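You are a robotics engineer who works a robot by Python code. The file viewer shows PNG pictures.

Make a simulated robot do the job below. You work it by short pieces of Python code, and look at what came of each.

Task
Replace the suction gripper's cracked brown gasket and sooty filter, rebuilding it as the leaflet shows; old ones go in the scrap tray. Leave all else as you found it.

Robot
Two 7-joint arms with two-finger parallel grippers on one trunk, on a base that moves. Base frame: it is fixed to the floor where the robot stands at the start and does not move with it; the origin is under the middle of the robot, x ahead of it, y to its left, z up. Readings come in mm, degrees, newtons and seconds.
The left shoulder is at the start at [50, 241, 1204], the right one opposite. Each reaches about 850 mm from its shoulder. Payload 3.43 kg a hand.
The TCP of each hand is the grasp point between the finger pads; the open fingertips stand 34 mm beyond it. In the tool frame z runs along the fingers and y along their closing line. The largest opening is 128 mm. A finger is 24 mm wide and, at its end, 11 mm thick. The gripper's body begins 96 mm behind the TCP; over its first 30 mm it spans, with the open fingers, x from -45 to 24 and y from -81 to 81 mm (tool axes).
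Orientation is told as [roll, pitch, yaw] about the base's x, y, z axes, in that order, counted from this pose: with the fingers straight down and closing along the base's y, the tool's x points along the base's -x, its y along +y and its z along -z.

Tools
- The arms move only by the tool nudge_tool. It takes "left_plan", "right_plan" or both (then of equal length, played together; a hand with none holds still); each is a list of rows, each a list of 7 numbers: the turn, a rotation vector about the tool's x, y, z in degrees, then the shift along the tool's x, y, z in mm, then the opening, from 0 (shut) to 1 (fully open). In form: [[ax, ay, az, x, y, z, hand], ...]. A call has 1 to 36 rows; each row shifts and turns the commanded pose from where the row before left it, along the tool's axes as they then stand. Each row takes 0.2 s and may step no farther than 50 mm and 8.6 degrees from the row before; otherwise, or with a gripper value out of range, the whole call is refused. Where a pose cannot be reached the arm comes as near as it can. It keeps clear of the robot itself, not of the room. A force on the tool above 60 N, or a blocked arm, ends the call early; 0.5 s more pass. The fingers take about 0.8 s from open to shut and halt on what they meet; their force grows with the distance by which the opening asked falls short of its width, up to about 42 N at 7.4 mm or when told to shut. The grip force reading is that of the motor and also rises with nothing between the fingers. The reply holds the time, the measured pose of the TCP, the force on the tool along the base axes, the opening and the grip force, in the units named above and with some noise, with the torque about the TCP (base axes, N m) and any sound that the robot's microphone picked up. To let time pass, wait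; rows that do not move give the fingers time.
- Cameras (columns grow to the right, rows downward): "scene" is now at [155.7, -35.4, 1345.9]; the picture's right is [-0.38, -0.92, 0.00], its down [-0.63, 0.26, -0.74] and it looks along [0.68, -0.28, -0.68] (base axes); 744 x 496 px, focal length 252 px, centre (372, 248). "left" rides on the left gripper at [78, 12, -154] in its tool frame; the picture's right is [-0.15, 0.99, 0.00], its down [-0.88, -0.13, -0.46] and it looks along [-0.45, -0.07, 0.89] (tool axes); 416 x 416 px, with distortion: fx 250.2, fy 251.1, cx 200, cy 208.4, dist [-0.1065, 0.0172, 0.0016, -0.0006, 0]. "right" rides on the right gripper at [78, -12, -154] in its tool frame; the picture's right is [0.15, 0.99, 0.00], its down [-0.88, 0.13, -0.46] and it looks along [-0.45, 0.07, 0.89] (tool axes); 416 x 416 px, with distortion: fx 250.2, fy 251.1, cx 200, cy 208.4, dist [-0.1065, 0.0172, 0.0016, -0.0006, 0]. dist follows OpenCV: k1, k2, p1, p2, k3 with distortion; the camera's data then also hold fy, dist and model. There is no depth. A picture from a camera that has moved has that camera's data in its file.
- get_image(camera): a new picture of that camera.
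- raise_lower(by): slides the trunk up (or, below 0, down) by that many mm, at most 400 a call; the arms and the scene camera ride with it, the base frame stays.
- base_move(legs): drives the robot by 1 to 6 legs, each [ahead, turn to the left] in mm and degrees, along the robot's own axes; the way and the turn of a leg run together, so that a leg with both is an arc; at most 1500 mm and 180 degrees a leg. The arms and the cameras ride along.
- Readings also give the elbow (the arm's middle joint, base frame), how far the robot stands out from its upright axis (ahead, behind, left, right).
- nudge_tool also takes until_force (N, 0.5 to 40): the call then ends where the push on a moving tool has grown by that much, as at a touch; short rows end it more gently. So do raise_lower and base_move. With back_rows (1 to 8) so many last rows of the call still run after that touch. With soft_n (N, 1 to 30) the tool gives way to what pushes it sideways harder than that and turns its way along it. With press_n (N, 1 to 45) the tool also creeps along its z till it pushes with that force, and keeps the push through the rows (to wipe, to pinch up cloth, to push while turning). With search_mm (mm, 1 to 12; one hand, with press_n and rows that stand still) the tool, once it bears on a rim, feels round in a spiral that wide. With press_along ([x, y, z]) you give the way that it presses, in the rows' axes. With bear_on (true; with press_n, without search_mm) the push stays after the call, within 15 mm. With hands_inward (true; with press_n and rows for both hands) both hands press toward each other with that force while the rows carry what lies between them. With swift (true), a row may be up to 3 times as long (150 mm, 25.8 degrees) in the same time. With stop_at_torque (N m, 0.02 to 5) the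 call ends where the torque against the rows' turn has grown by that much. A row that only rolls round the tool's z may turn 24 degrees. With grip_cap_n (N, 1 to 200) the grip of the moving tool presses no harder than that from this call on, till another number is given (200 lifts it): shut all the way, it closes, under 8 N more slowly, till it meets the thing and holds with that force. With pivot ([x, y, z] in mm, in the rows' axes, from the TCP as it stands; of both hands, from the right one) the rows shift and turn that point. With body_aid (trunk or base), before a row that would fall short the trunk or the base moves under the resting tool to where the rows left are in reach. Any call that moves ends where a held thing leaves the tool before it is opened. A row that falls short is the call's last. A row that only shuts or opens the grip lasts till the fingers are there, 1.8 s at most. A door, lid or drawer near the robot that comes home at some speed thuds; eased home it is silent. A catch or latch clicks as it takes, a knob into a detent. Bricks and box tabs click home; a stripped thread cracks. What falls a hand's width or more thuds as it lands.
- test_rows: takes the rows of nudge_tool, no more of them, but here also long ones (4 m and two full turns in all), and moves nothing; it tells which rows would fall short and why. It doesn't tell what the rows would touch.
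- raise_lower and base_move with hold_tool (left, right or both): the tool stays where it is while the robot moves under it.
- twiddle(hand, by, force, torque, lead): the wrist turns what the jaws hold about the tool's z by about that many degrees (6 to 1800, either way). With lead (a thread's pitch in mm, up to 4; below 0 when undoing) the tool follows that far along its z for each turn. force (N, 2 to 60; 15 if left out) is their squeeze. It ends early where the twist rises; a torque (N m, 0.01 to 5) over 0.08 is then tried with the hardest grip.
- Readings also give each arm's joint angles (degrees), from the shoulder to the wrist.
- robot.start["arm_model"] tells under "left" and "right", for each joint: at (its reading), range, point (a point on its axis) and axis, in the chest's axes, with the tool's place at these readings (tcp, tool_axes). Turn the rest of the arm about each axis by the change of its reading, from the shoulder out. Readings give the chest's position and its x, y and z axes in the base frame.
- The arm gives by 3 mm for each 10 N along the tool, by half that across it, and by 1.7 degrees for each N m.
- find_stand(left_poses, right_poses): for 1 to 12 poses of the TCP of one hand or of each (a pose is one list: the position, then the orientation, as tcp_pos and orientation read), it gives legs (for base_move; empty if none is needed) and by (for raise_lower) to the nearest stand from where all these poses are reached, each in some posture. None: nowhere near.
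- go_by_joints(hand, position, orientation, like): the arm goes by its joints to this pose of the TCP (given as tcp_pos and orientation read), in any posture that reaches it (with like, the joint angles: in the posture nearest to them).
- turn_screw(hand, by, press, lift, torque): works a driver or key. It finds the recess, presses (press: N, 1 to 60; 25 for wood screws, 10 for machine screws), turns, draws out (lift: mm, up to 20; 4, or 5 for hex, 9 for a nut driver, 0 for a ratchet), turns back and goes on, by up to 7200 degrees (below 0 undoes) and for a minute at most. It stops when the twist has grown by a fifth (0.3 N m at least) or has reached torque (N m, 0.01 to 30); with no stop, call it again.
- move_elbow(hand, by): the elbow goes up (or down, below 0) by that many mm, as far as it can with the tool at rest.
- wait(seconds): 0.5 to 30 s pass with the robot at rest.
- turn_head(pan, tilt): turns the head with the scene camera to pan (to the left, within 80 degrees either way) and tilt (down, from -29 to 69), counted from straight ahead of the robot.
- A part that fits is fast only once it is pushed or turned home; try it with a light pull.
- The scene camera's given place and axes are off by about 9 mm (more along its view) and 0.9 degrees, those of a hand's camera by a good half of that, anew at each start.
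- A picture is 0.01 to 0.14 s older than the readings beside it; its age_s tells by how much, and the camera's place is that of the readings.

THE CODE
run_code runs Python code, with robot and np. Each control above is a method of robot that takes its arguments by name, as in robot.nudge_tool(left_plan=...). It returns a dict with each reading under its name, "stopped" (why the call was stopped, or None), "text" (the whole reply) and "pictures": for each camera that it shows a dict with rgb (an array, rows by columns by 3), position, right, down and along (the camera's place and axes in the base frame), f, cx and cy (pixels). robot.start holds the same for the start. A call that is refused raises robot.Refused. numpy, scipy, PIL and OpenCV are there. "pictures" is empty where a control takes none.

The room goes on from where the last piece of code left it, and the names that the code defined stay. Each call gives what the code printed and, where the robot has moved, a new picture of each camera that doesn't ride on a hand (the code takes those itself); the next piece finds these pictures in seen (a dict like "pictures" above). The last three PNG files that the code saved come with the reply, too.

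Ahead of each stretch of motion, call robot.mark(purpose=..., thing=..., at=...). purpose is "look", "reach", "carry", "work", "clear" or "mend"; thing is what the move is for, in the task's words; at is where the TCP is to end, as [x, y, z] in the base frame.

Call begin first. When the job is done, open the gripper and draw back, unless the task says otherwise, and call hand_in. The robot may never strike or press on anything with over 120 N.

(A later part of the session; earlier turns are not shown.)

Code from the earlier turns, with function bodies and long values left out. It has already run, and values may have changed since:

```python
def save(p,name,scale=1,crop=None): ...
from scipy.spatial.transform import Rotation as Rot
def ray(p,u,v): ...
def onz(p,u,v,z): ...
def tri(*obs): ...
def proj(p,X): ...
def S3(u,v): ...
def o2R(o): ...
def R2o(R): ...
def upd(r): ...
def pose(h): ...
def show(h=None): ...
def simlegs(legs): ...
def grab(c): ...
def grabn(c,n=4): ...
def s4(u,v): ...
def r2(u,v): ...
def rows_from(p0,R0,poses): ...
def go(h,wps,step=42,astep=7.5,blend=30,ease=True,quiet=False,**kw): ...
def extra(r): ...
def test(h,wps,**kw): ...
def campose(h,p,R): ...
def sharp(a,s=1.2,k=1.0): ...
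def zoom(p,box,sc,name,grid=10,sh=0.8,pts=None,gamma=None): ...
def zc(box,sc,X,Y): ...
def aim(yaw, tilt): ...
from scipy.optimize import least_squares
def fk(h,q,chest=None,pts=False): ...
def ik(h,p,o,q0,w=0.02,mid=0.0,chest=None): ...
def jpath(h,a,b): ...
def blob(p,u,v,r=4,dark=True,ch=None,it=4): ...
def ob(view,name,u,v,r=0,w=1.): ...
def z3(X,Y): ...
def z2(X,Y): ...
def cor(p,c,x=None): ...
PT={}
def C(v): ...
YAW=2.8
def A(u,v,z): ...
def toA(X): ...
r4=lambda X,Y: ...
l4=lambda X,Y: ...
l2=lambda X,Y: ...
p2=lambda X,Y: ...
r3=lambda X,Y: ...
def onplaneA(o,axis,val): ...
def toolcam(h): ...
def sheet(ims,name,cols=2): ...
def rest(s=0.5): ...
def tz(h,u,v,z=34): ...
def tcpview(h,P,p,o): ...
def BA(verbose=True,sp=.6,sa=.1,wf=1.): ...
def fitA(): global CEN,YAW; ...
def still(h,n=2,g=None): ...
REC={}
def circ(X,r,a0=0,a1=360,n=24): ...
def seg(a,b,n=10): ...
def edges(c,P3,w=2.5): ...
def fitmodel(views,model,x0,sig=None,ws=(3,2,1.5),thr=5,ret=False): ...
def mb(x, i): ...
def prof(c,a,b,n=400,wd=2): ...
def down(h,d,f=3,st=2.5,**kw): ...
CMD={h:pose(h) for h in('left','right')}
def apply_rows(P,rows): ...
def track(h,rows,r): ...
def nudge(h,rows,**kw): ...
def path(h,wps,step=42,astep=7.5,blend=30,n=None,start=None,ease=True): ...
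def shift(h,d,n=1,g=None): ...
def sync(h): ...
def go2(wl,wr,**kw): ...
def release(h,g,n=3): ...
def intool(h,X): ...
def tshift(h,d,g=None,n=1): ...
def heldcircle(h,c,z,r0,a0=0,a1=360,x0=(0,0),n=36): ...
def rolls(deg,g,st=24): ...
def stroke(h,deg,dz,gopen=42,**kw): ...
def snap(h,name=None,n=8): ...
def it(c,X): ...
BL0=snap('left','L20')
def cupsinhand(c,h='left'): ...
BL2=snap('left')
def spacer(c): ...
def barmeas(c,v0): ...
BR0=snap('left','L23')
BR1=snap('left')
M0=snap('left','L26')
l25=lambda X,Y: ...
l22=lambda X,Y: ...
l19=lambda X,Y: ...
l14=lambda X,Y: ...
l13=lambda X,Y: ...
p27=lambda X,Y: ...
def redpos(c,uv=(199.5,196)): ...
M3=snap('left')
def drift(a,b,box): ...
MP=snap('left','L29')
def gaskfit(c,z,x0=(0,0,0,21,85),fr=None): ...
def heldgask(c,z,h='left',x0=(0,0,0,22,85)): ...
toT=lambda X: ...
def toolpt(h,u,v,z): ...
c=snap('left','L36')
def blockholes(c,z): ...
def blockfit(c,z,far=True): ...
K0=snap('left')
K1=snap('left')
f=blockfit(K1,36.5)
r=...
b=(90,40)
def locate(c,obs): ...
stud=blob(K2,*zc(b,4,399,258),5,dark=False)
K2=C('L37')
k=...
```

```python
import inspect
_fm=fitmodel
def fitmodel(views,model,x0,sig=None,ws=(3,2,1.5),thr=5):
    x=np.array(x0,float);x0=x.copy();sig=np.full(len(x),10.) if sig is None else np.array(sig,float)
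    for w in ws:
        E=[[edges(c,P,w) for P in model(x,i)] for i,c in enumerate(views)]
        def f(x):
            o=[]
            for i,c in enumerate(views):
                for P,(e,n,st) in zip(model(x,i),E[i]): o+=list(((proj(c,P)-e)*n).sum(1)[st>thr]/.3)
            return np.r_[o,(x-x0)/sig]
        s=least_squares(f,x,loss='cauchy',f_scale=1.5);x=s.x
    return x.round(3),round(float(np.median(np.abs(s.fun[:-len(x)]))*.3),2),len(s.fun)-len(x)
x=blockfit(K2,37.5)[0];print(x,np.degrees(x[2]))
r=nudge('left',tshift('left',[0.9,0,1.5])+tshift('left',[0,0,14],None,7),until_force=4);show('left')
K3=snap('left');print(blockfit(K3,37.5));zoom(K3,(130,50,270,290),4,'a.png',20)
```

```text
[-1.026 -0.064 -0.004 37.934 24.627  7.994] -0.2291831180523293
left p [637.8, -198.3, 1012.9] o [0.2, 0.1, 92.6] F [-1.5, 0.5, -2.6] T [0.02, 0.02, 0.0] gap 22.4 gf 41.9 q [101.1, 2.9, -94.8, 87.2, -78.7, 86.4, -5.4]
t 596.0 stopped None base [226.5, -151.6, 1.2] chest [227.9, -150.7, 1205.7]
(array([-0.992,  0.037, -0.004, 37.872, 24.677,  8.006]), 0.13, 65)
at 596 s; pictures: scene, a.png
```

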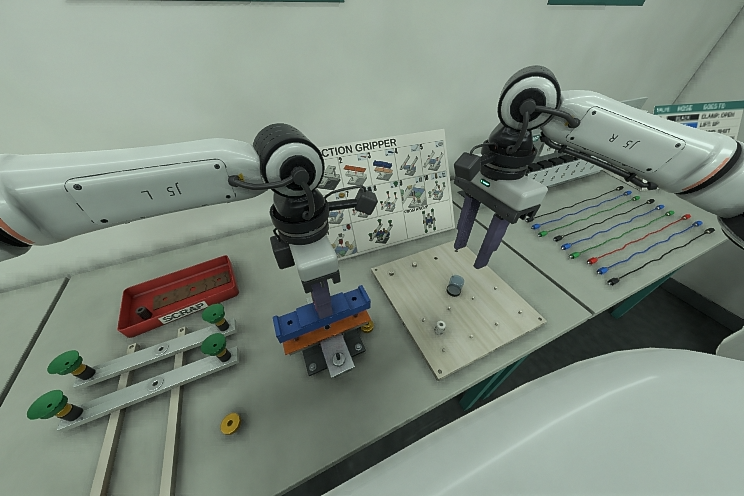

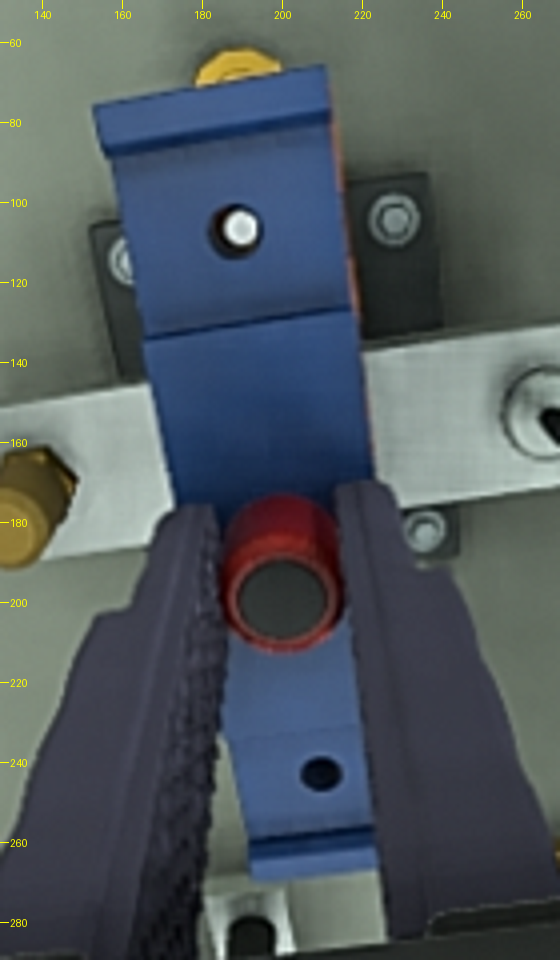

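```python
r=nudge('left',shift('left',[-0.25,0,-4])+shift('left',[0,0,-26],5)+shift('left',[0,0,-11],5),until_force=8);show('left');print(CMD['left'][0])
robot.mark(purpose='clear',thing='blue block',at=(CMD['left'][0]+[0,0,50]).tolist())
nudge('left',shift('left',[0,0,-0.8],1)+still('left',1,44));show('left')
K4=snap('left','L38');x=blockfit(K4,37.5);print(x,'block top z',K4['tcp'][0][2]-x[0][3]);s=snap('scene')
zoom(K4,(130,50,270,290),4,'a.png',20);zoom(s,(265,275,385,385),8,'b.png',gamma=.75)
```

```text
left p [638.8, -198.9, 979.5] o [0.1, 0.1, 92.6] F [0.2, -0.1, -2.0] T [0.03, -0.02, 0.04] gap 22.4 gf 42.0 q [97.9, 2.7, -97.4, 87.8, -81.8, 83.3, -4.8]
t 599.0 stopped stopped in row 11 (left hand): the force on the tool changed by as much as was asked; the commanded pose now lies on the row's line, as far along as the tool got base [226.5, -151.6, 1.2] chest [227.8, -150.7, 1205.6]
[ 637.29307573 -198.69896857  979.5       ]
left p [637.9, -198.4, 977.5] o [0.1, 0.1, 92.6] F [0.1, 0.7, 0.3] T [0.0, 0.02, 0.0] gap 44.2 gf 0.2 q [97.8, 2.7, -97.5, 87.7, -81.9, 83.2, -4.8]
t 599.8 stopped None base [226.5, -151.6, 1.2] chest [227.7, -150.7, 1205.7]
(array([-1.011, -0.136, -0.002, 36.861, 24.589,  7.989]), 0.1, 70) block top z 941.419
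at 600 s; pictures: scene, a.png, b.png
```

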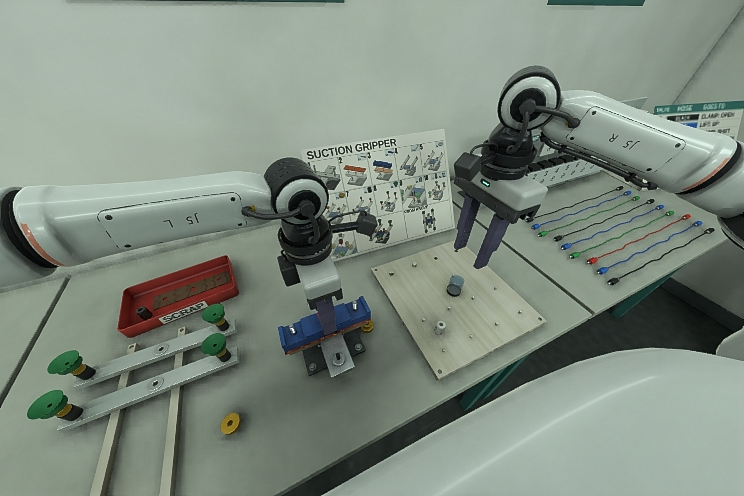

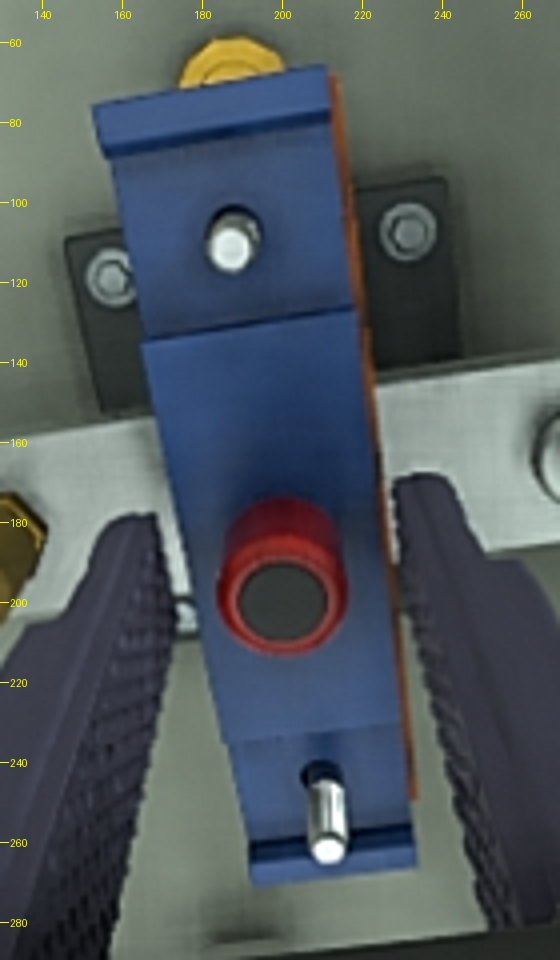

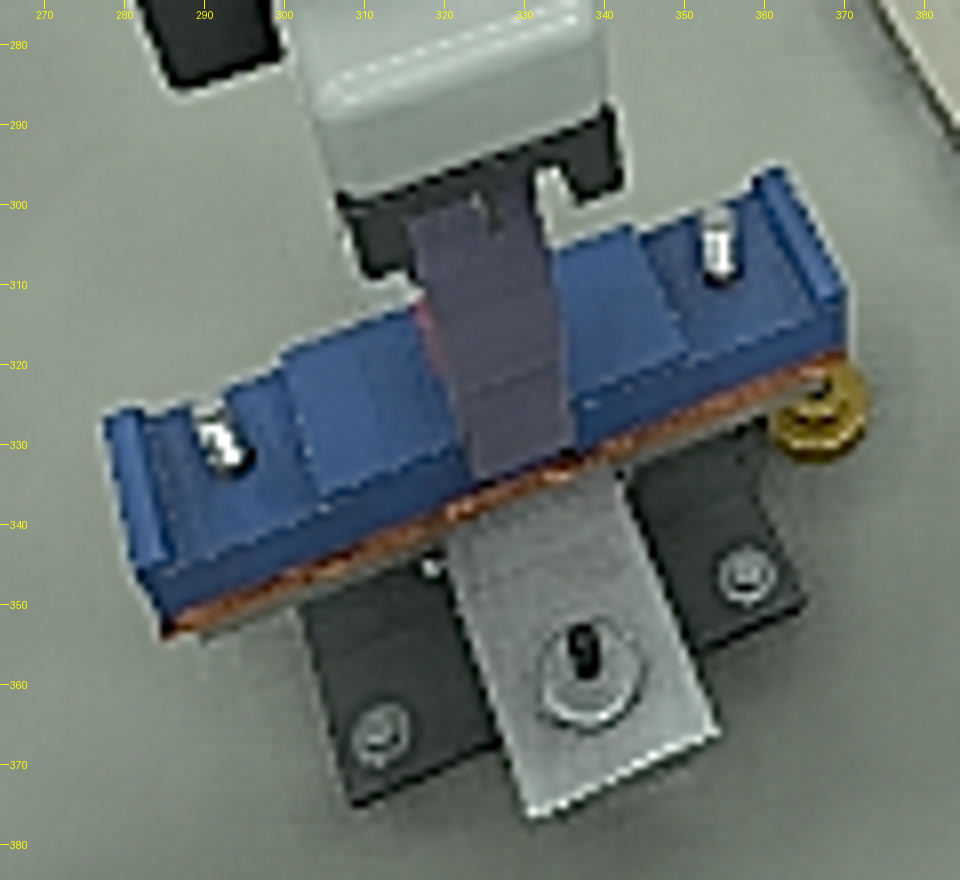

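```python
pk,Rk=REC['barR_park'];p=CMD['left'][0]
robot.mark(purpose='reach',thing='right bar',at=pk.tolist())
r=go('left',[(p+[0,0,45],None),([655,90,1015],Rk,46),(pk+[0,0,75],None),(pk,None)],step=[26,46,36,20],blend=28)
c=snap('left','L39')
def barfit(c,z=15):
    t=toolcam('left');t['rgb']=c['rgb']
    def m(x,i):
        T=lambda a,b:np.array([a,x[0]+b+a*x[1],x[2]])
        return [seg(T(52,s*15),T(115,s*15),12) for s in(1,-1)]+[seg(T(-65,s*15),T(-25,s*15),8) for s in(1,-1)]
    a=fitmodel([t],m,[0,0,z],sig=[3,.03,2])[0]
    w=fitmodel([t],lambda x,i:[circ([x[0],x[1],a[2]-2],x[2],0,360,36)],[34.5,a[0],12],sig=[3,3,.5])[0]
    return dict(y=a[0],ang=round(np.degrees(a[1]),2),z=a[2],washer=w)
print(barfit(BR0),barfit(BR1),barfit(c),sep='\n')
sheet([zoom(BR1,(165,122,220,177),10,None),zoom(c,(165,122,220,177),10,None)],'a.png')
```

```text
left p [665.2, 149.0, 888.7] o [0.1, 0.2, 92.5] F [-0.2, -0.2, 0.7] T [0.0, 0.02, 0.01] gap 45.3 gf 0.1 q [88.8, 57.2, -104.0, 104.4, -94.4, 75.5, -41.1]
t 603.2 stopped None base [226.5, -151.6, 1.2] chest [228.5, -150.8, 1208.0]
  > left joints allow a turn about the tool's z of: [130.0, -210.0]
{'y': np.float64(-0.3), 'ang': np.float64(0.17), 'z': np.float64(16.997), 'washer': array([33.79 ,  0.218, 12.068])}
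{'y': np.float64(-0.358), 'ang': np.float64(0.17), 'z': np.float64(17.168), 'washer': array([33.785,  0.236, 12.057])}
{'y': np.float64(0.655), 'ang': np.float64(-0.0), 'z': np.float64(13.222), 'washer': array([33.638,  0.981, 12.151])}
at 603 s; pictures: scene, a.png
```

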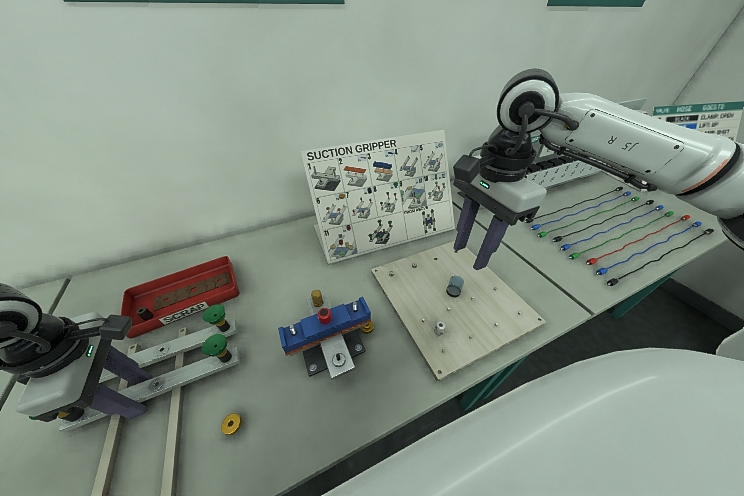

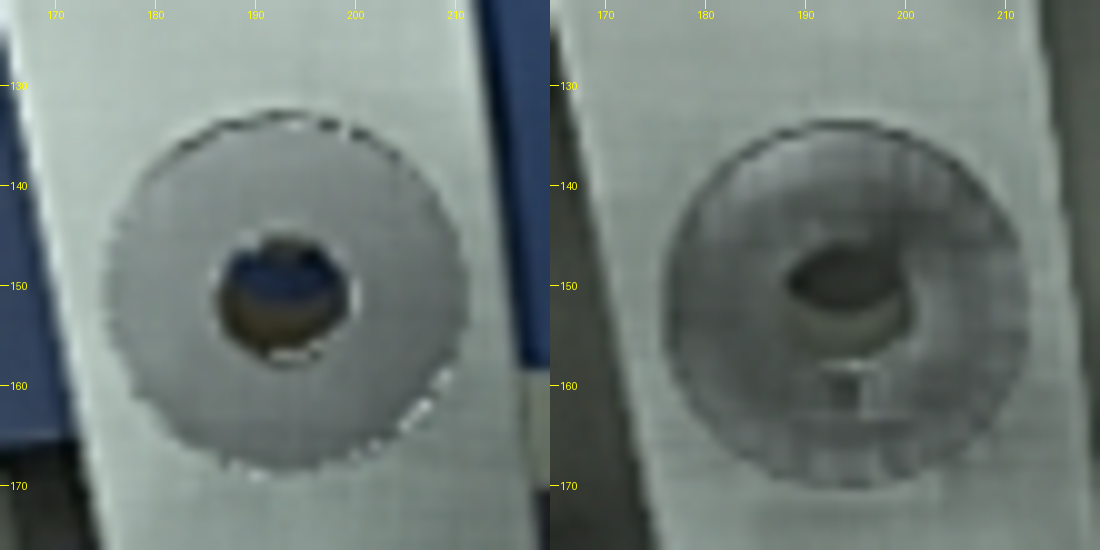

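```python
r=nudge('left',tshift('left',[-0.2,0.8,0],38)+still('left',2,0));show('left')
Q0=snap('left');print(barfit(Q0))
ps,Rs=REC['barR'];print(ps,R2o(Rs));p=CMD['left'][0]
robot.mark(purpose='carry',thing='right bar',at=ps.tolist())
r=go('left',[(p+[0,0,100],None),([612,-110,1020],Rs),(ps+[0,0,56],None),(ps+[0,0,32],None)],step=[20,30,28,12],astep=7,blend=20)
Q1=snap('left','L40');print(barfit(Q1))
zoom(Q1,(0,20,340,290),3,'a.png',20,pts=proj(Q1,[PT[n] for n in('stR','stL','sil','filt','bFL')]));sheet([zoom(BR1,(165,122,220,177),10,None),zoom(Q1,(165,122,220,177),10,None)],'b.png')
```

```text
left p [664.4, 148.7, 887.7] o [0.0, 0.2, 92.5] F [-0.4, 0.4, -0.3] T [0.06, -0.02, 0.0] gap 29.7 gf 41.9 q [88.8, 57.4, -104.0, 104.6, -94.5, 75.5, -41.0]
t 604.5 stopped None base [226.5, -151.6, 1.2] chest [228.5, -150.8, 1208.0]
{'y': np.float64(-0.192), 'ang': np.float64(-0.06), 'z': np.float64(13.087), 'washer': array([34.138, -0.031, 12.145])}
[ 605.20594263 -258.7135651   962.        ] [   0.            0.         -177.25901105]
left p [605.4, -258.7, 990.5] o [0.3, -0.1, -177.6] F [-0.1, 0.2, -3.6] T [-0.01, 0.17, 0.0] gap 29.7 gf 42.2 q [100.2, -7.5, -97.3, 83.0, -78.9, 82.6, 90.1]
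t 610.1 stopped None base [226.5, -151.6, 1.2] chest [228.8, -150.9, 1207.9]
  > left joints allow a turn about the tool's z of: [260.0, -90.0]
{'y': np.float64(-0.992), 'ang': np.float64(0.34), 'z': np.float64(20.685), 'washer': array([33.878, -0.059, 12.43 ])}
at 610 s; pictures: scene, a.png, b.png
```

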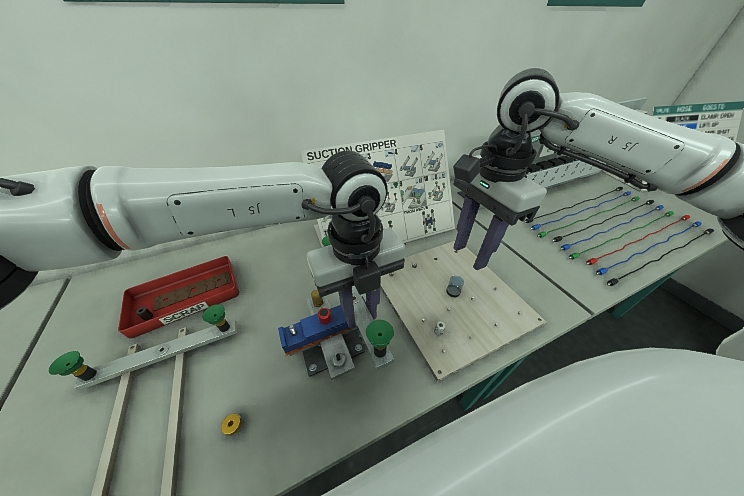

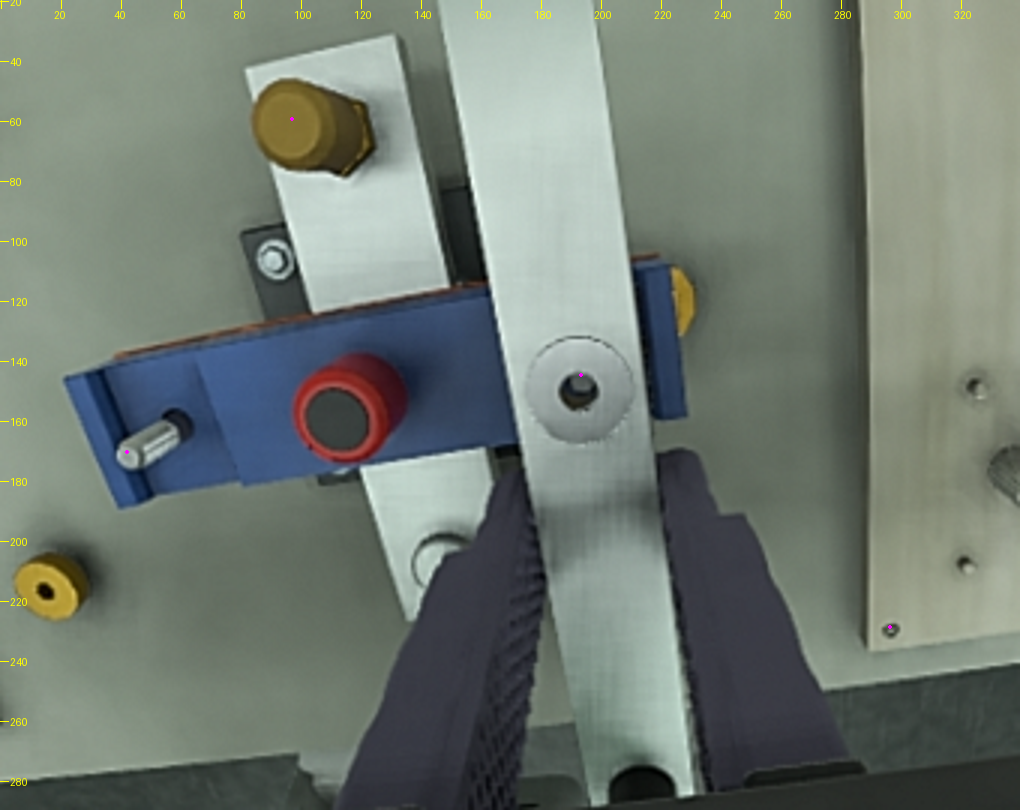

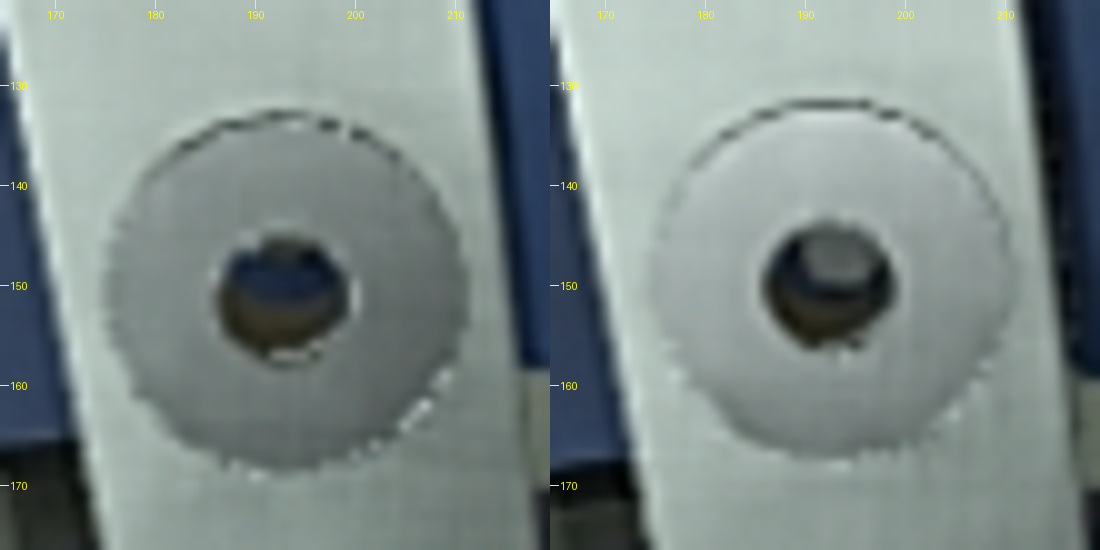

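```python
def barfit2(c,z=14):
    t=toolcam('left');t['rgb']=c['rgb']
    def m(x,i):
        T=lambda a,b,dz=0:np.array([x[4]+a+dz*x[3]*-1,x[0]+b+a*x[1],x[2]+(a+x[4])*x[3]+dz])
        L=[seg(T(18,s*15),T(85,s*15),12) for s in(1,-1)]+[seg(T(-100,s*15),T(-60,s*15),8) for s in(1,-1)]
        L.append(np.array([T(12*np.cos(a),12*np.sin(a),-2) for a in np.linspace(0,6.2,30)]))
        L.append(np.array([T(-115+9*np.cos(a),9*np.sin(a)) for a in np.linspace(-1.1,1.1,14)]))
        return L
    x,e,n=fitmodel([t],m,[0,0,z,0,34.5],sig=[3,.03,3,.06,3],ws=(4,3,2,1.5));return dict(y=float(x[0]),ang=round(np.degrees(x[1]),2).item(),z=float(x[2]),tilt=round(np.degrees(x[3]),2).item(),hole=float(x[4]),e=e)
for nm,k in[('BL0',BL0),('BL2',BL2),('L21',C('L21')),('BR0',BR0),('BR1',BR1),('L24',C('L24')),('Q0',Q0),('Q1',Q1)]: print(nm,barfit2(k))
s=snap('scene');sheet([zoom(Q0,(170,235,260,290),6,None),zoom(Q1,(170,235,260,290),6,None),zoom(Q0,(120,0,210,55),6,None),zoom(Q1,(120,0,210,55),6,None)],'a.png')
zoom(s,(305,225,405,385),6,'b.png')
```

```text
BL0 {'y': -0.303, 'ang': -0.11, 'z': 15.761, 'tilt': 0.29, 'hole': 34.504, 'e': 0.12}
BL2 {'y': -0.3, 'ang': -0.11, 'z': 15.819, 'tilt': 0.23, 'hole': 34.476, 'e': 0.1}
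L21 {'y': -0.177, 'ang': -0.06, 'z': 15.043, 'tilt': -0.17, 'hole': 34.648, 'e': 0.18}
BR0 {'y': -0.155, 'ang': 0.17, 'z': 17.33, 'tilt': -0.23, 'hole': 33.784, 'e': 0.19}
BR1 {'y': -0.177, 'ang': 0.17, 'z': 17.392, 'tilt': -0.17, 'hole': 33.779, 'e': 0.19}
L24 {'y': 0.004, 'ang': 0.29, 'z': 16.104, 'tilt': -0.92, 'hole': 34.065, 'e': 0.21}
Q0 {'y': -0.166, 'ang': -0.0, 'z': 13.339, 'tilt': -0.8, 'hole': 34.28, 'e': 0.21}
Q1 {'y': -0.411, 'ang': -0.11, 'z': 16.989, 'tilt': 2.81, 'hole': 34.176, 'e': 0.18}
at 610 s; pictures: a.png, b.png
```

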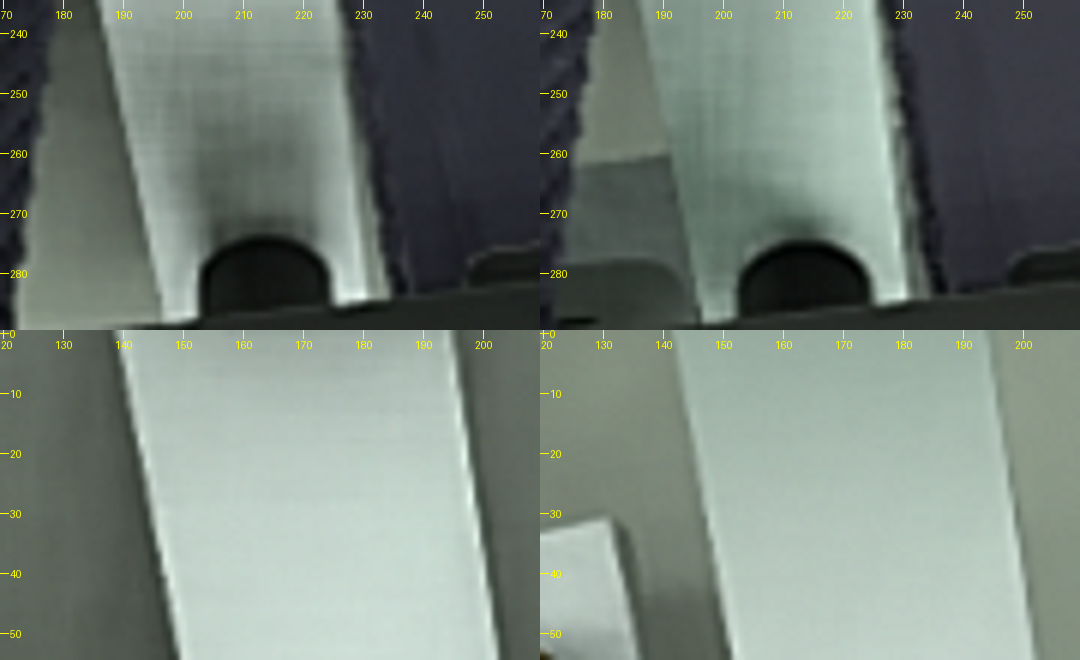

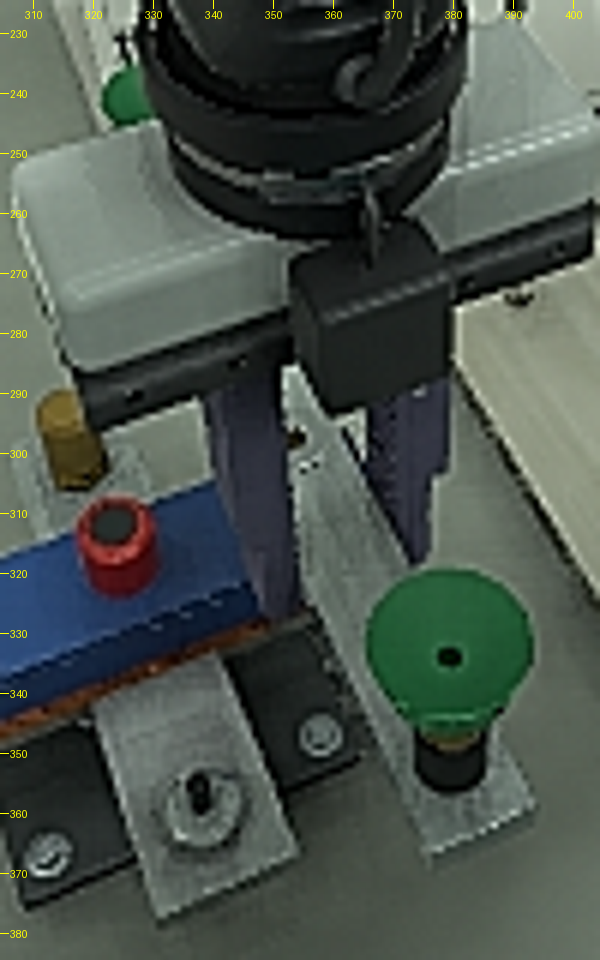

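```python
b=(0,20)
Q1['tcp']
k=locate(Q1,[('stL',zc(b,3,129,457)),('sil',zc(b,3,293,126)),('bFL',blob(Q1,*zc(b,3,890,630),4))])
print(it(k,PT['stR']))
for z in(28.5,29.5,31,32): print(z,toolpt('left',193.25,145.5,z))
t=toolcam('left');t['rgb']=Q1['rgb'];print(fitmodel([t],lambda x,i:[circ([x[0],x[1],30],x[2],100,260,14)],[35,0,3.3],sig=[2,2,.2],ws=(2,1.2,1)))
t['rgb']=BR0['rgb'];print('on stud',fitmodel([t],lambda x,i:[circ([x[0],x[1],1],x[2],100,260,14)],[35,0,3.5],sig=[2,2,.5],ws=(2,1.2,1)))
```

```text
offset [ 1.49  0.15 -0.2  -0.02] res [-0.1  0.3  0.2 -0.3 -0.2 -0.2]
[33.42  0.13 29.01]
28.5 [34.37  0.13 28.5 ]
29.5 [34.15  0.07 29.5 ]
31 [33.81 -0.03 31.  ]
32 [33.59 -0.09 32.  ]
(array([33.845,  0.289,  3.016]), 0.12, 13)
on stud (array([34.92 ,  0.364,  3.63 ]), 0.08, 13)
at 610 s; pictures: none, as the robot has not moved
```

```python
def pivot_pose(P,rv,c,d=(0,0,0)):
    p,R=P;R2=R@Rot.from_rotvec(rv,degrees=True).as_matrix();c=np.array(c,float);return p+R@c-R2@c+R@np.array(d,float),R2
p2_,R2_=pivot_pose(CMD['left'],[0,2.7,0],[33.6,0,29],[0.1,0.6,-0.5])
rows=rows_from(*CMD['left'],[(p2_,R2_,0)]+[(p2_+[0,0,-2*(i+1)],R2_,0) for i in range(9)])
r=nudge('left',rows,until_force=4);show('left')
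Q2=snap('left');print(barfit2(Q2,16));zoom(Q2,(150,105,240,195),10,'a.png')
```

```text
left p [604.7, -259.5, 971.1] o [0.0, 2.6, -177.2] F [0.5, -0.9, -2.0] T [0.0, 0.11, 0.0] gap 29.7 gf 42.5 q [99.7, -8.1, -99.5, 85.1, -82.0, 80.2, 93.2]
t 612.5 stopped None base [226.5, -151.6, 1.2] chest [228.7, -150.8, 1207.9]
{'y': -0.371, 'ang': -0.11, 'z': 16.951, 'tilt': 2.86, 'hole': 34.306, 'e': 0.21}
at 613 s; pictures: scene, a.png
```

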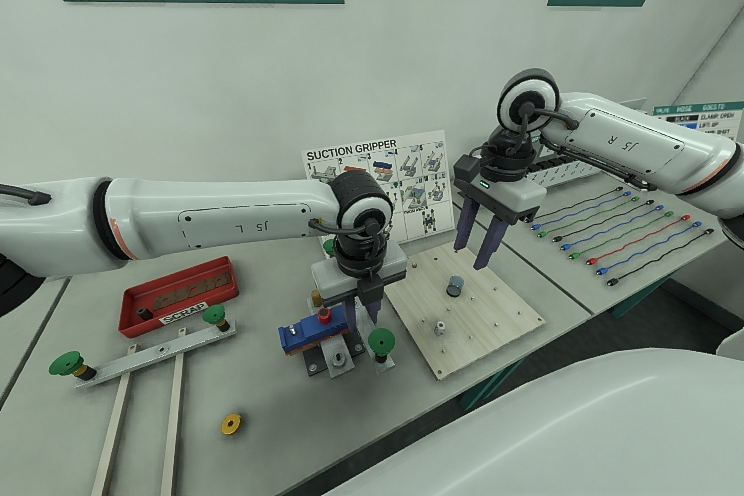

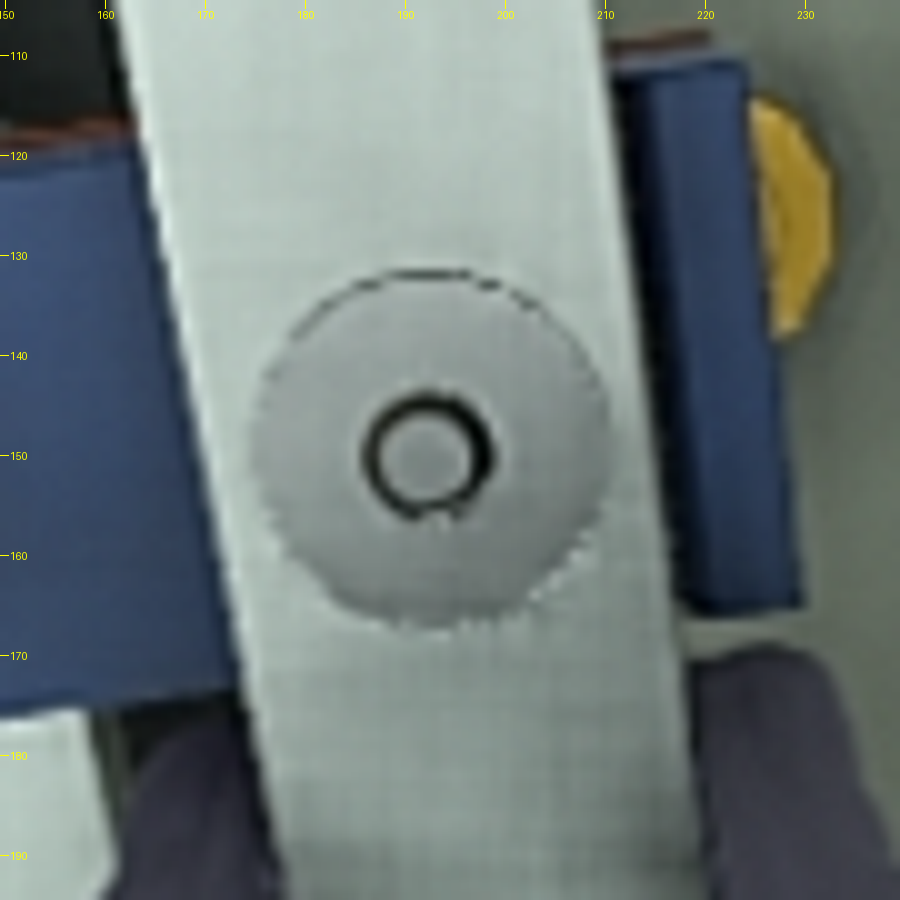

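```python
r=down('left',16,5,2);print(CMD['left'][0])
robot.mark(purpose='clear',thing='right bar',at=(CMD['left'][0]+[0,0,60]).tolist())
nudge('left',shift('left',[0,0,-0.7],1)+still('left',1,46));show('left')
Q3=snap('left','L41');f=barfit2(Q3,16);print(f)
p,R=pose('left');print('bar top',p+R@[f['hole'],f['y'],f['z']+np.radians(f['tilt'])*f['hole']])
s=snap('scene');sheet([zoom(Q3,(150,105,240,195),6,None),zoom(BR0,(150,105,240,195),6,None)],'a.png');print(blob(s,381,345,4),blob(s,313,367,4,dark=False))
```

```text
left p [605.2, -258.7, 968.8] o [0.1, 2.6, -177.2] F [-0.5, -0.7, -1.3] T [-0.01, 0.08, -0.01] gap 29.7 gf 42.1 q [99.3, -8.2, -99.9, 85.1, -82.5, 79.8, 93.3]
t 613.9 stopped stopped in row 5 (left hand): the force on the tool changed by as much as was asked; the commanded pose now lies on the row's line, as far along as the tool got base [226.5, -151.6, 1.2] chest [228.6, -150.8, 1207.9]
[ 604.00725422 -259.37164051  968.8       ]
left p [605.2, -259.0, 967.7] o [0.1, 2.6, -177.2] F [0.4, 0.1, -0.1] T [0.0, -0.03, 0.01] gap 45.8 gf 0.0 q [99.2, -8.2, -100.0, 85.1, -82.5, 79.7, 93.3]
t 614.8 stopped None base [226.5, -151.6, 1.2] chest [228.4, -150.8, 1207.9]
{'y': -0.37, 'ang': -0.11, 'z': 23.064, 'tilt': 2.58, 'hole': 33.681, 'e': 0.19}
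bar top [ 639.90392755 -256.97520565  944.67192874]
(np.float64(381.26), np.float64(346.4)) (np.float64(312.47), np.float64(367.87))
at 615 s; pictures: scene, a.png
```

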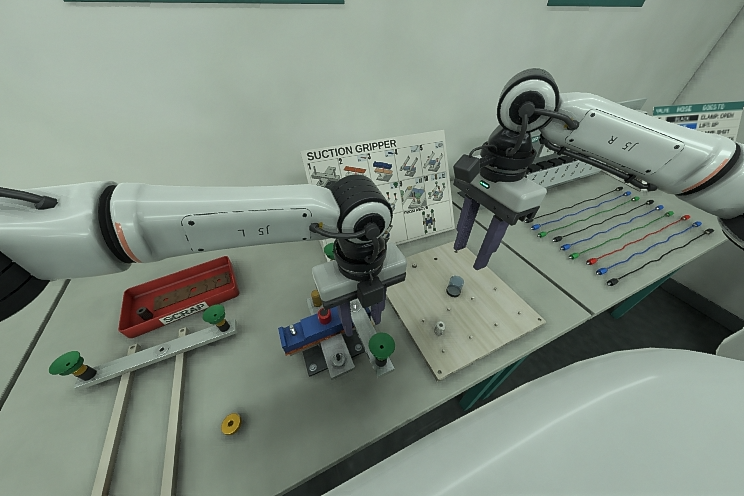

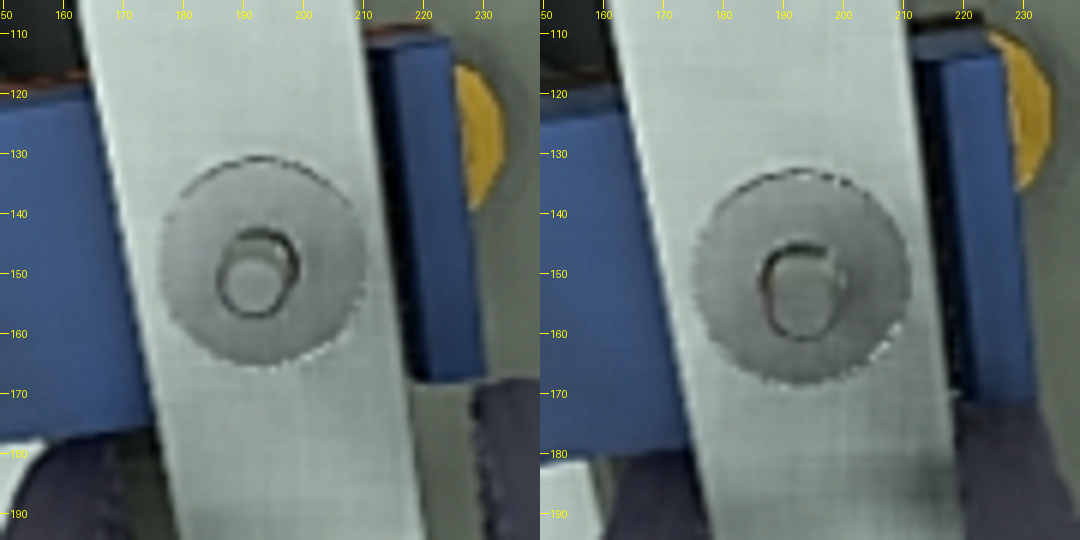

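```python
pk,Rk=REC['barL_park'];p=CMD['left'][0]
robot.mark(purpose='reach',thing='left bar',at=pk.tolist())
r=go('left',[(p+[0,0,62],None),([625,-130,1030],[0,0,170]),(pk+[0,0,95],Rk,46),(pk+[0,0,1.5],None)],step=[26,44,46,22],blend=28)
c=snap('left','L42');print(barfit2(c,15))
zoom(c,(100,60,300,290),4,'a.png',20)
```

```text
left p [733.9, 151.7, 890.6] o [-0.1, 0.1, 92.9] F [-0.4, 0.0, -0.1] T [-0.02, 0.0, 0.01] gap 45.8 gf 0.1 q [87.4, 47.7, -100.6, 86.2, -90.9, 77.4, -49.8]
t 619.7 stopped None base [226.5, -151.6, 1.2] chest [228.8, -151.1, 1207.6]
  > left joints allow a turn about the tool's z of: [120.0, -220.0]
{'y': 0.533, 'ang': 0.23, 'z': 15.845, 'tilt': -0.29, 'hole': 33.551, 'e': 0.11}
at 620 s; pictures: scene, a.png
```

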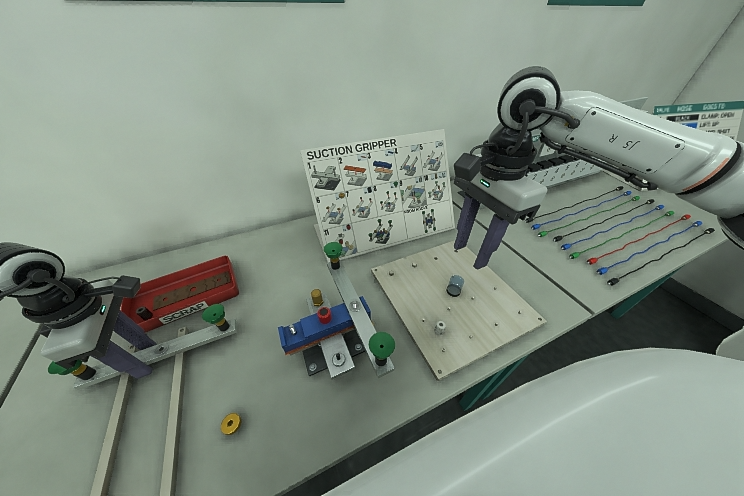

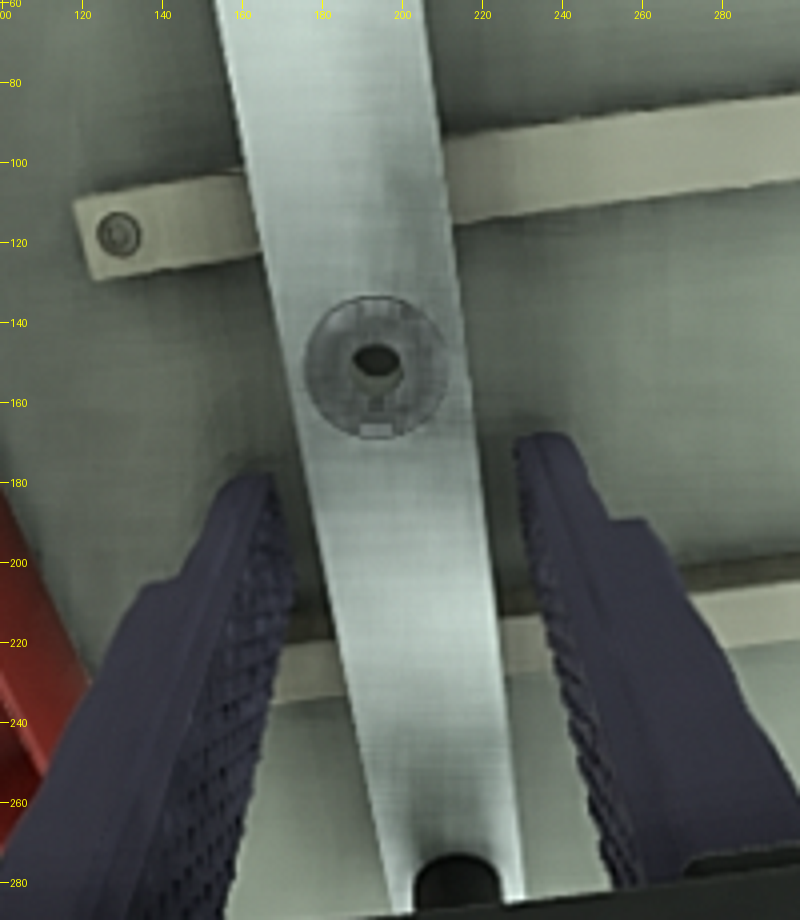

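```python
r=nudge('left',tshift('left',[-0.6,0.7,0],38)+still('left',2,0));show('left')
Q0=snap('left');print(barfit2(Q0,15.5))
ps,Rs=REC['barL'];print(ps,R2o(Rs));p=CMD['left'][0]
robot.mark(purpose='carry',thing='left bar',at=ps.tolist())
r=go('left',[(p+[0,0,12],None),(p+[0,0,65],None),([604,-75,1008],Rs),(ps+[0,0,48],None),(ps+[0,0,33],None)],step=[7,18,28,22,10],astep=6.5,blend=18)
Q1=snap('left','L43');print(barfit2(Q1,16))
zoom(Q1,(60,20,380,290),3,'a.png',20,pts=proj(Q1,[PT[n] for n in('stR','stL','sil','sBR')]));sheet([zoom(BL2,(165,122,220,177),10,None),zoom(Q1,(165,122,220,177),10,None)],'b.png')
```

```text
left p [733.9, 153.8, 890.8] o [-0.1, 0.1, 93.0] F [-0.6, 0.2, -0.3] T [0.0, -0.02, 0.04] gap 29.6 gf 41.7 q [87.4, 47.9, -100.6, 86.3, -90.9, 77.4, -49.9]
t 621.1 stopped None base [226.5, -151.6, 1.2] chest [228.8, -151.1, 1207.6]
{'y': 0.005, 'ang': 0.23, 'z': 15.73, 'tilt': -0.29, 'hole': 34.975, 'e': 0.11}
[ 599.9046315  -139.14936622  962.        ] [   0.            0.         -177.24406672]
left p [600.1, -139.1, 994.0] o [0.2, 0.2, -177.3] F [0.3, -0.1, -3.6] T [-0.01, 0.12, 0.01] gap 29.6 gf 42.0 q [99.3, 15.0, -95.3, 105.6, -82.2, 84.7, 91.1]
t 626.4 stopped None base [226.5, -151.6, 1.2] chest [228.9, -151.1, 1207.8]
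  > left joints allow a turn about the tool's z of: [260.0, -80.0]
{'y': -0.124, 'ang': 0.17, 'z': 16.635, 'tilt': 0.29, 'hole': 34.842, 'e': 0.11}
at 626 s; pictures: scene, a.png, b.png
```

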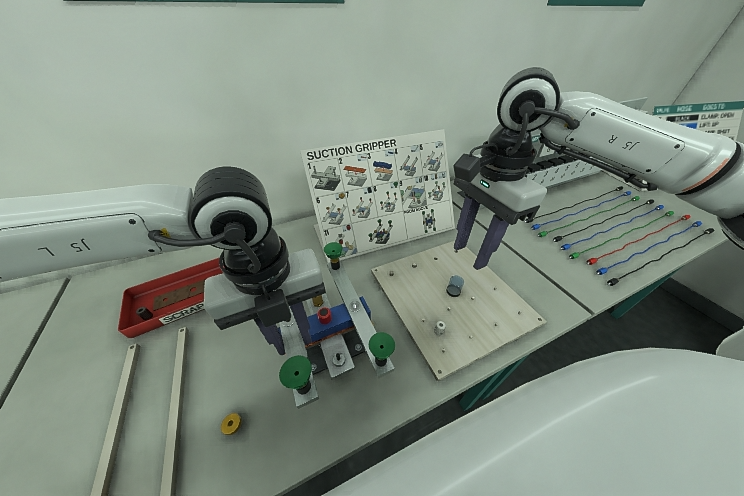

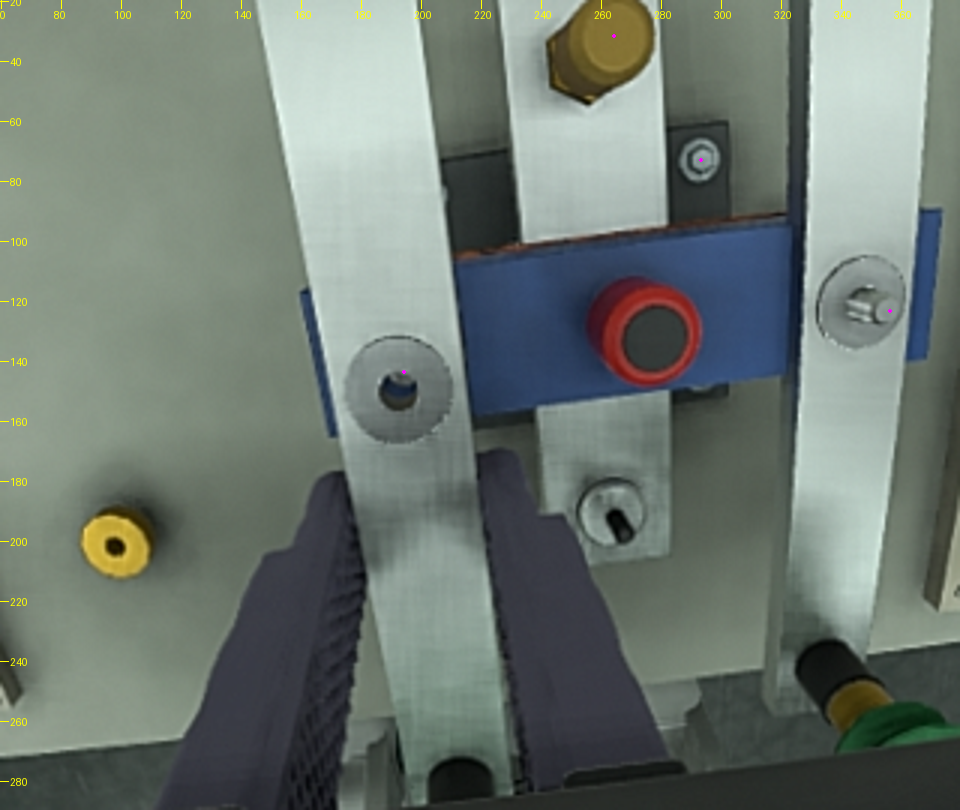

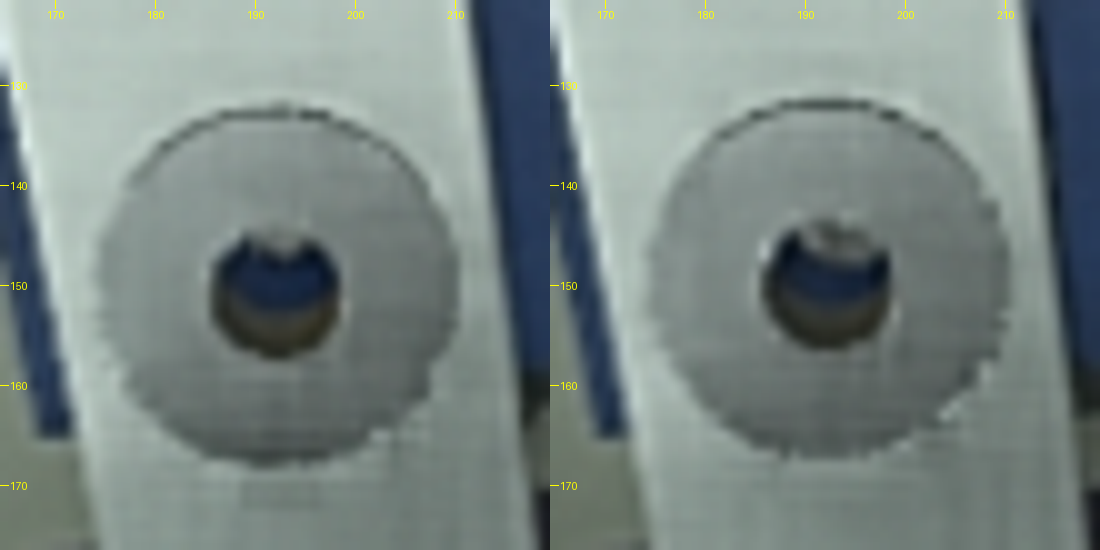

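```python
r=nudge('left',tshift('left',[-0.6,0.75,1])+shift('left',[0,0,-22],10)+shift('left',[0,0,-16],8),until_force=5);show('left');print(CMD['left'][0])
Q2=snap('left');f=barfit2(Q2,16);print(f)
p,R=pose('left');print('bar top',p+R@[f['hole'],f['y'],f['z']+np.radians(f['tilt'])*f['hole']])
sheet([zoom(Q2,(140,105,240,195),6,None),zoom(BL0,(140,105,240,195),6,None)],'a.png')
```

```text
left p [598.8, -137.8, 961.9] o [0.1, 0.2, -177.3] F [-0.6, -0.1, -1.8] T [0.02, 0.09, 0.01] gap 29.6 gf 41.8 q [96.2, 14.6, -98.1, 105.8, -86.1, 82.0, 91.7]
t 630.6 stopped stopped in row 19 (left hand): the force on the tool changed by as much as was asked; the commanded pose now lies on the row's line, as far along as the tool got base [226.5, -151.6, 1.2] chest [228.8, -151.1, 1207.7]
[ 599.34138662 -139.92734771  961.9       ]
{'y': -0.146, 'ang': 0.17, 'z': 16.76, 'tilt': 0.23, 'hole': 34.68, 'e': 0.1}
bar top [ 633.49472625 -136.04720367  945.12171523]
at 631 s; pictures: scene, a.png
```

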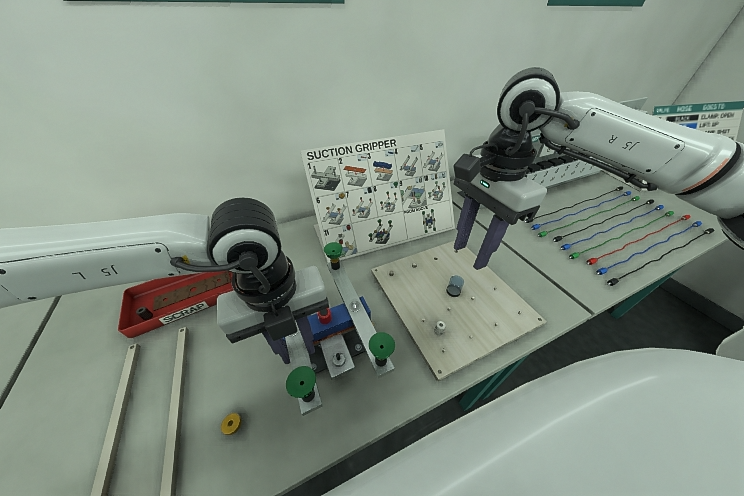

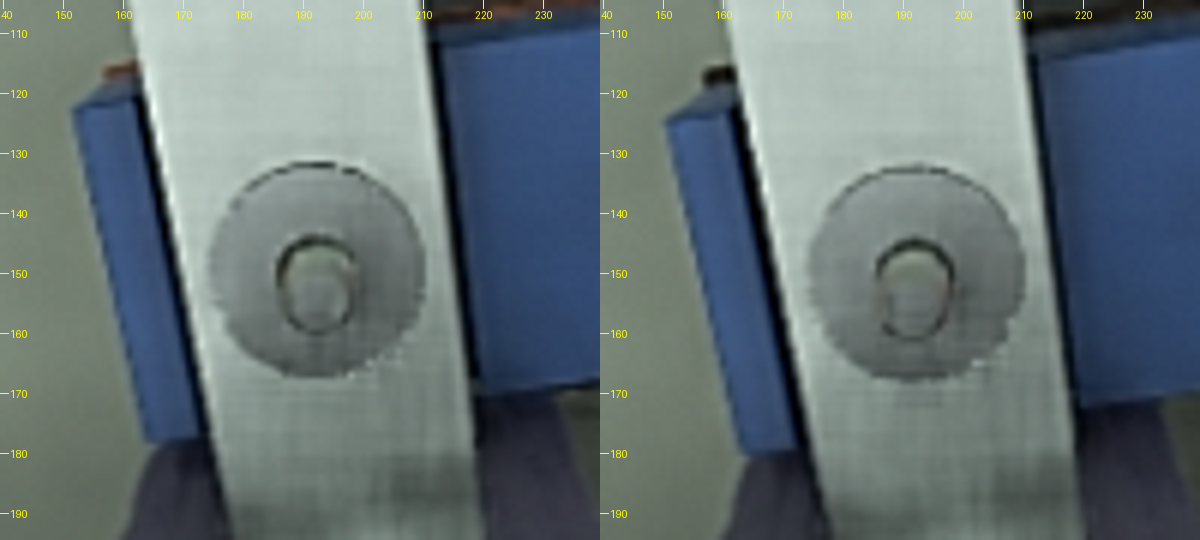

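```python
robot.mark(purpose='clear',thing='left bar',at=(CMD['left'][0]+[0,0,60]).tolist())
nudge('left',shift('left',[0,0,-0.6],1)+still('left',1,46));show('left')
pk,Rk=REC['nutL_park_cmd'];print(pk,R2o(Rk));p=CMD['left'][0]
robot.mark(purpose='reach',thing='left thumb nut',at=pk.tolist())
r=go('left',[(p+[0,0,55],None),([570,-30,1010],[0,0,225]),(pk+[0,0,70],Rk,42),(pk+[0,0,5],None)],step=[26,42,36,20],blend=25)
c=snap('left','L44')
def nutfit(h,c,z,x0=(0,0)):
    t=toolcam(h);t['rgb']=c['rgb'];uv=blob(t,*proj(t,[*x0,z]),7.5);X=toolpt(h,*uv,z)
    return heldcircle(h,c,z,4.2,100,260,x0=X[:2])[0],heldcircle(h,c,z,14.5,120,240,x0=X[:2])[0]
print(nutfit('left',c,27),nutfit('left',C('L16'),22));zoom(c,(140,130,260,240),6,'a.png')
```

```text
left p [598.9, -137.9, 962.0] o [0.1, 0.2, -177.3] F [-1.2, 0.5, 1.2] T [-0.02, -0.01, 0.03] gap 45.5 gf 0.1 q [96.2, 14.6, -98.1, 105.8, -86.1, 82.0, 91.7]
t 631.4 stopped None base [226.5, -151.6, 1.2] chest [228.7, -151.1, 1207.8]
[555.   -5.  886.5] [   0.    0. -105.]
left p [555.8, -4.1, 892.9] o [0.1, 0.2, -105.1] F [-0.2, 0.1, 0.1] T [0.01, -0.03, 0.02] gap 42.4 gf 0.1 q [91.7, 39.8, -109.3, 126.5, -100.0, 74.7, 161.2]
t 635.1 stopped None base [226.5, -151.6, 1.2] chest [228.3, -150.7, 1210.7]
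  > left joints allow a turn about the tool's z of: [330.0, -10.0]
(array([-1.159, -0.576,  4.291]), array([-1.458, -1.008, 14.245])) (array([ 0.699, -0.353,  4.222]), array([ 0.658, -0.477, 14.212]))
at 635 s; pictures: scene, a.png
```

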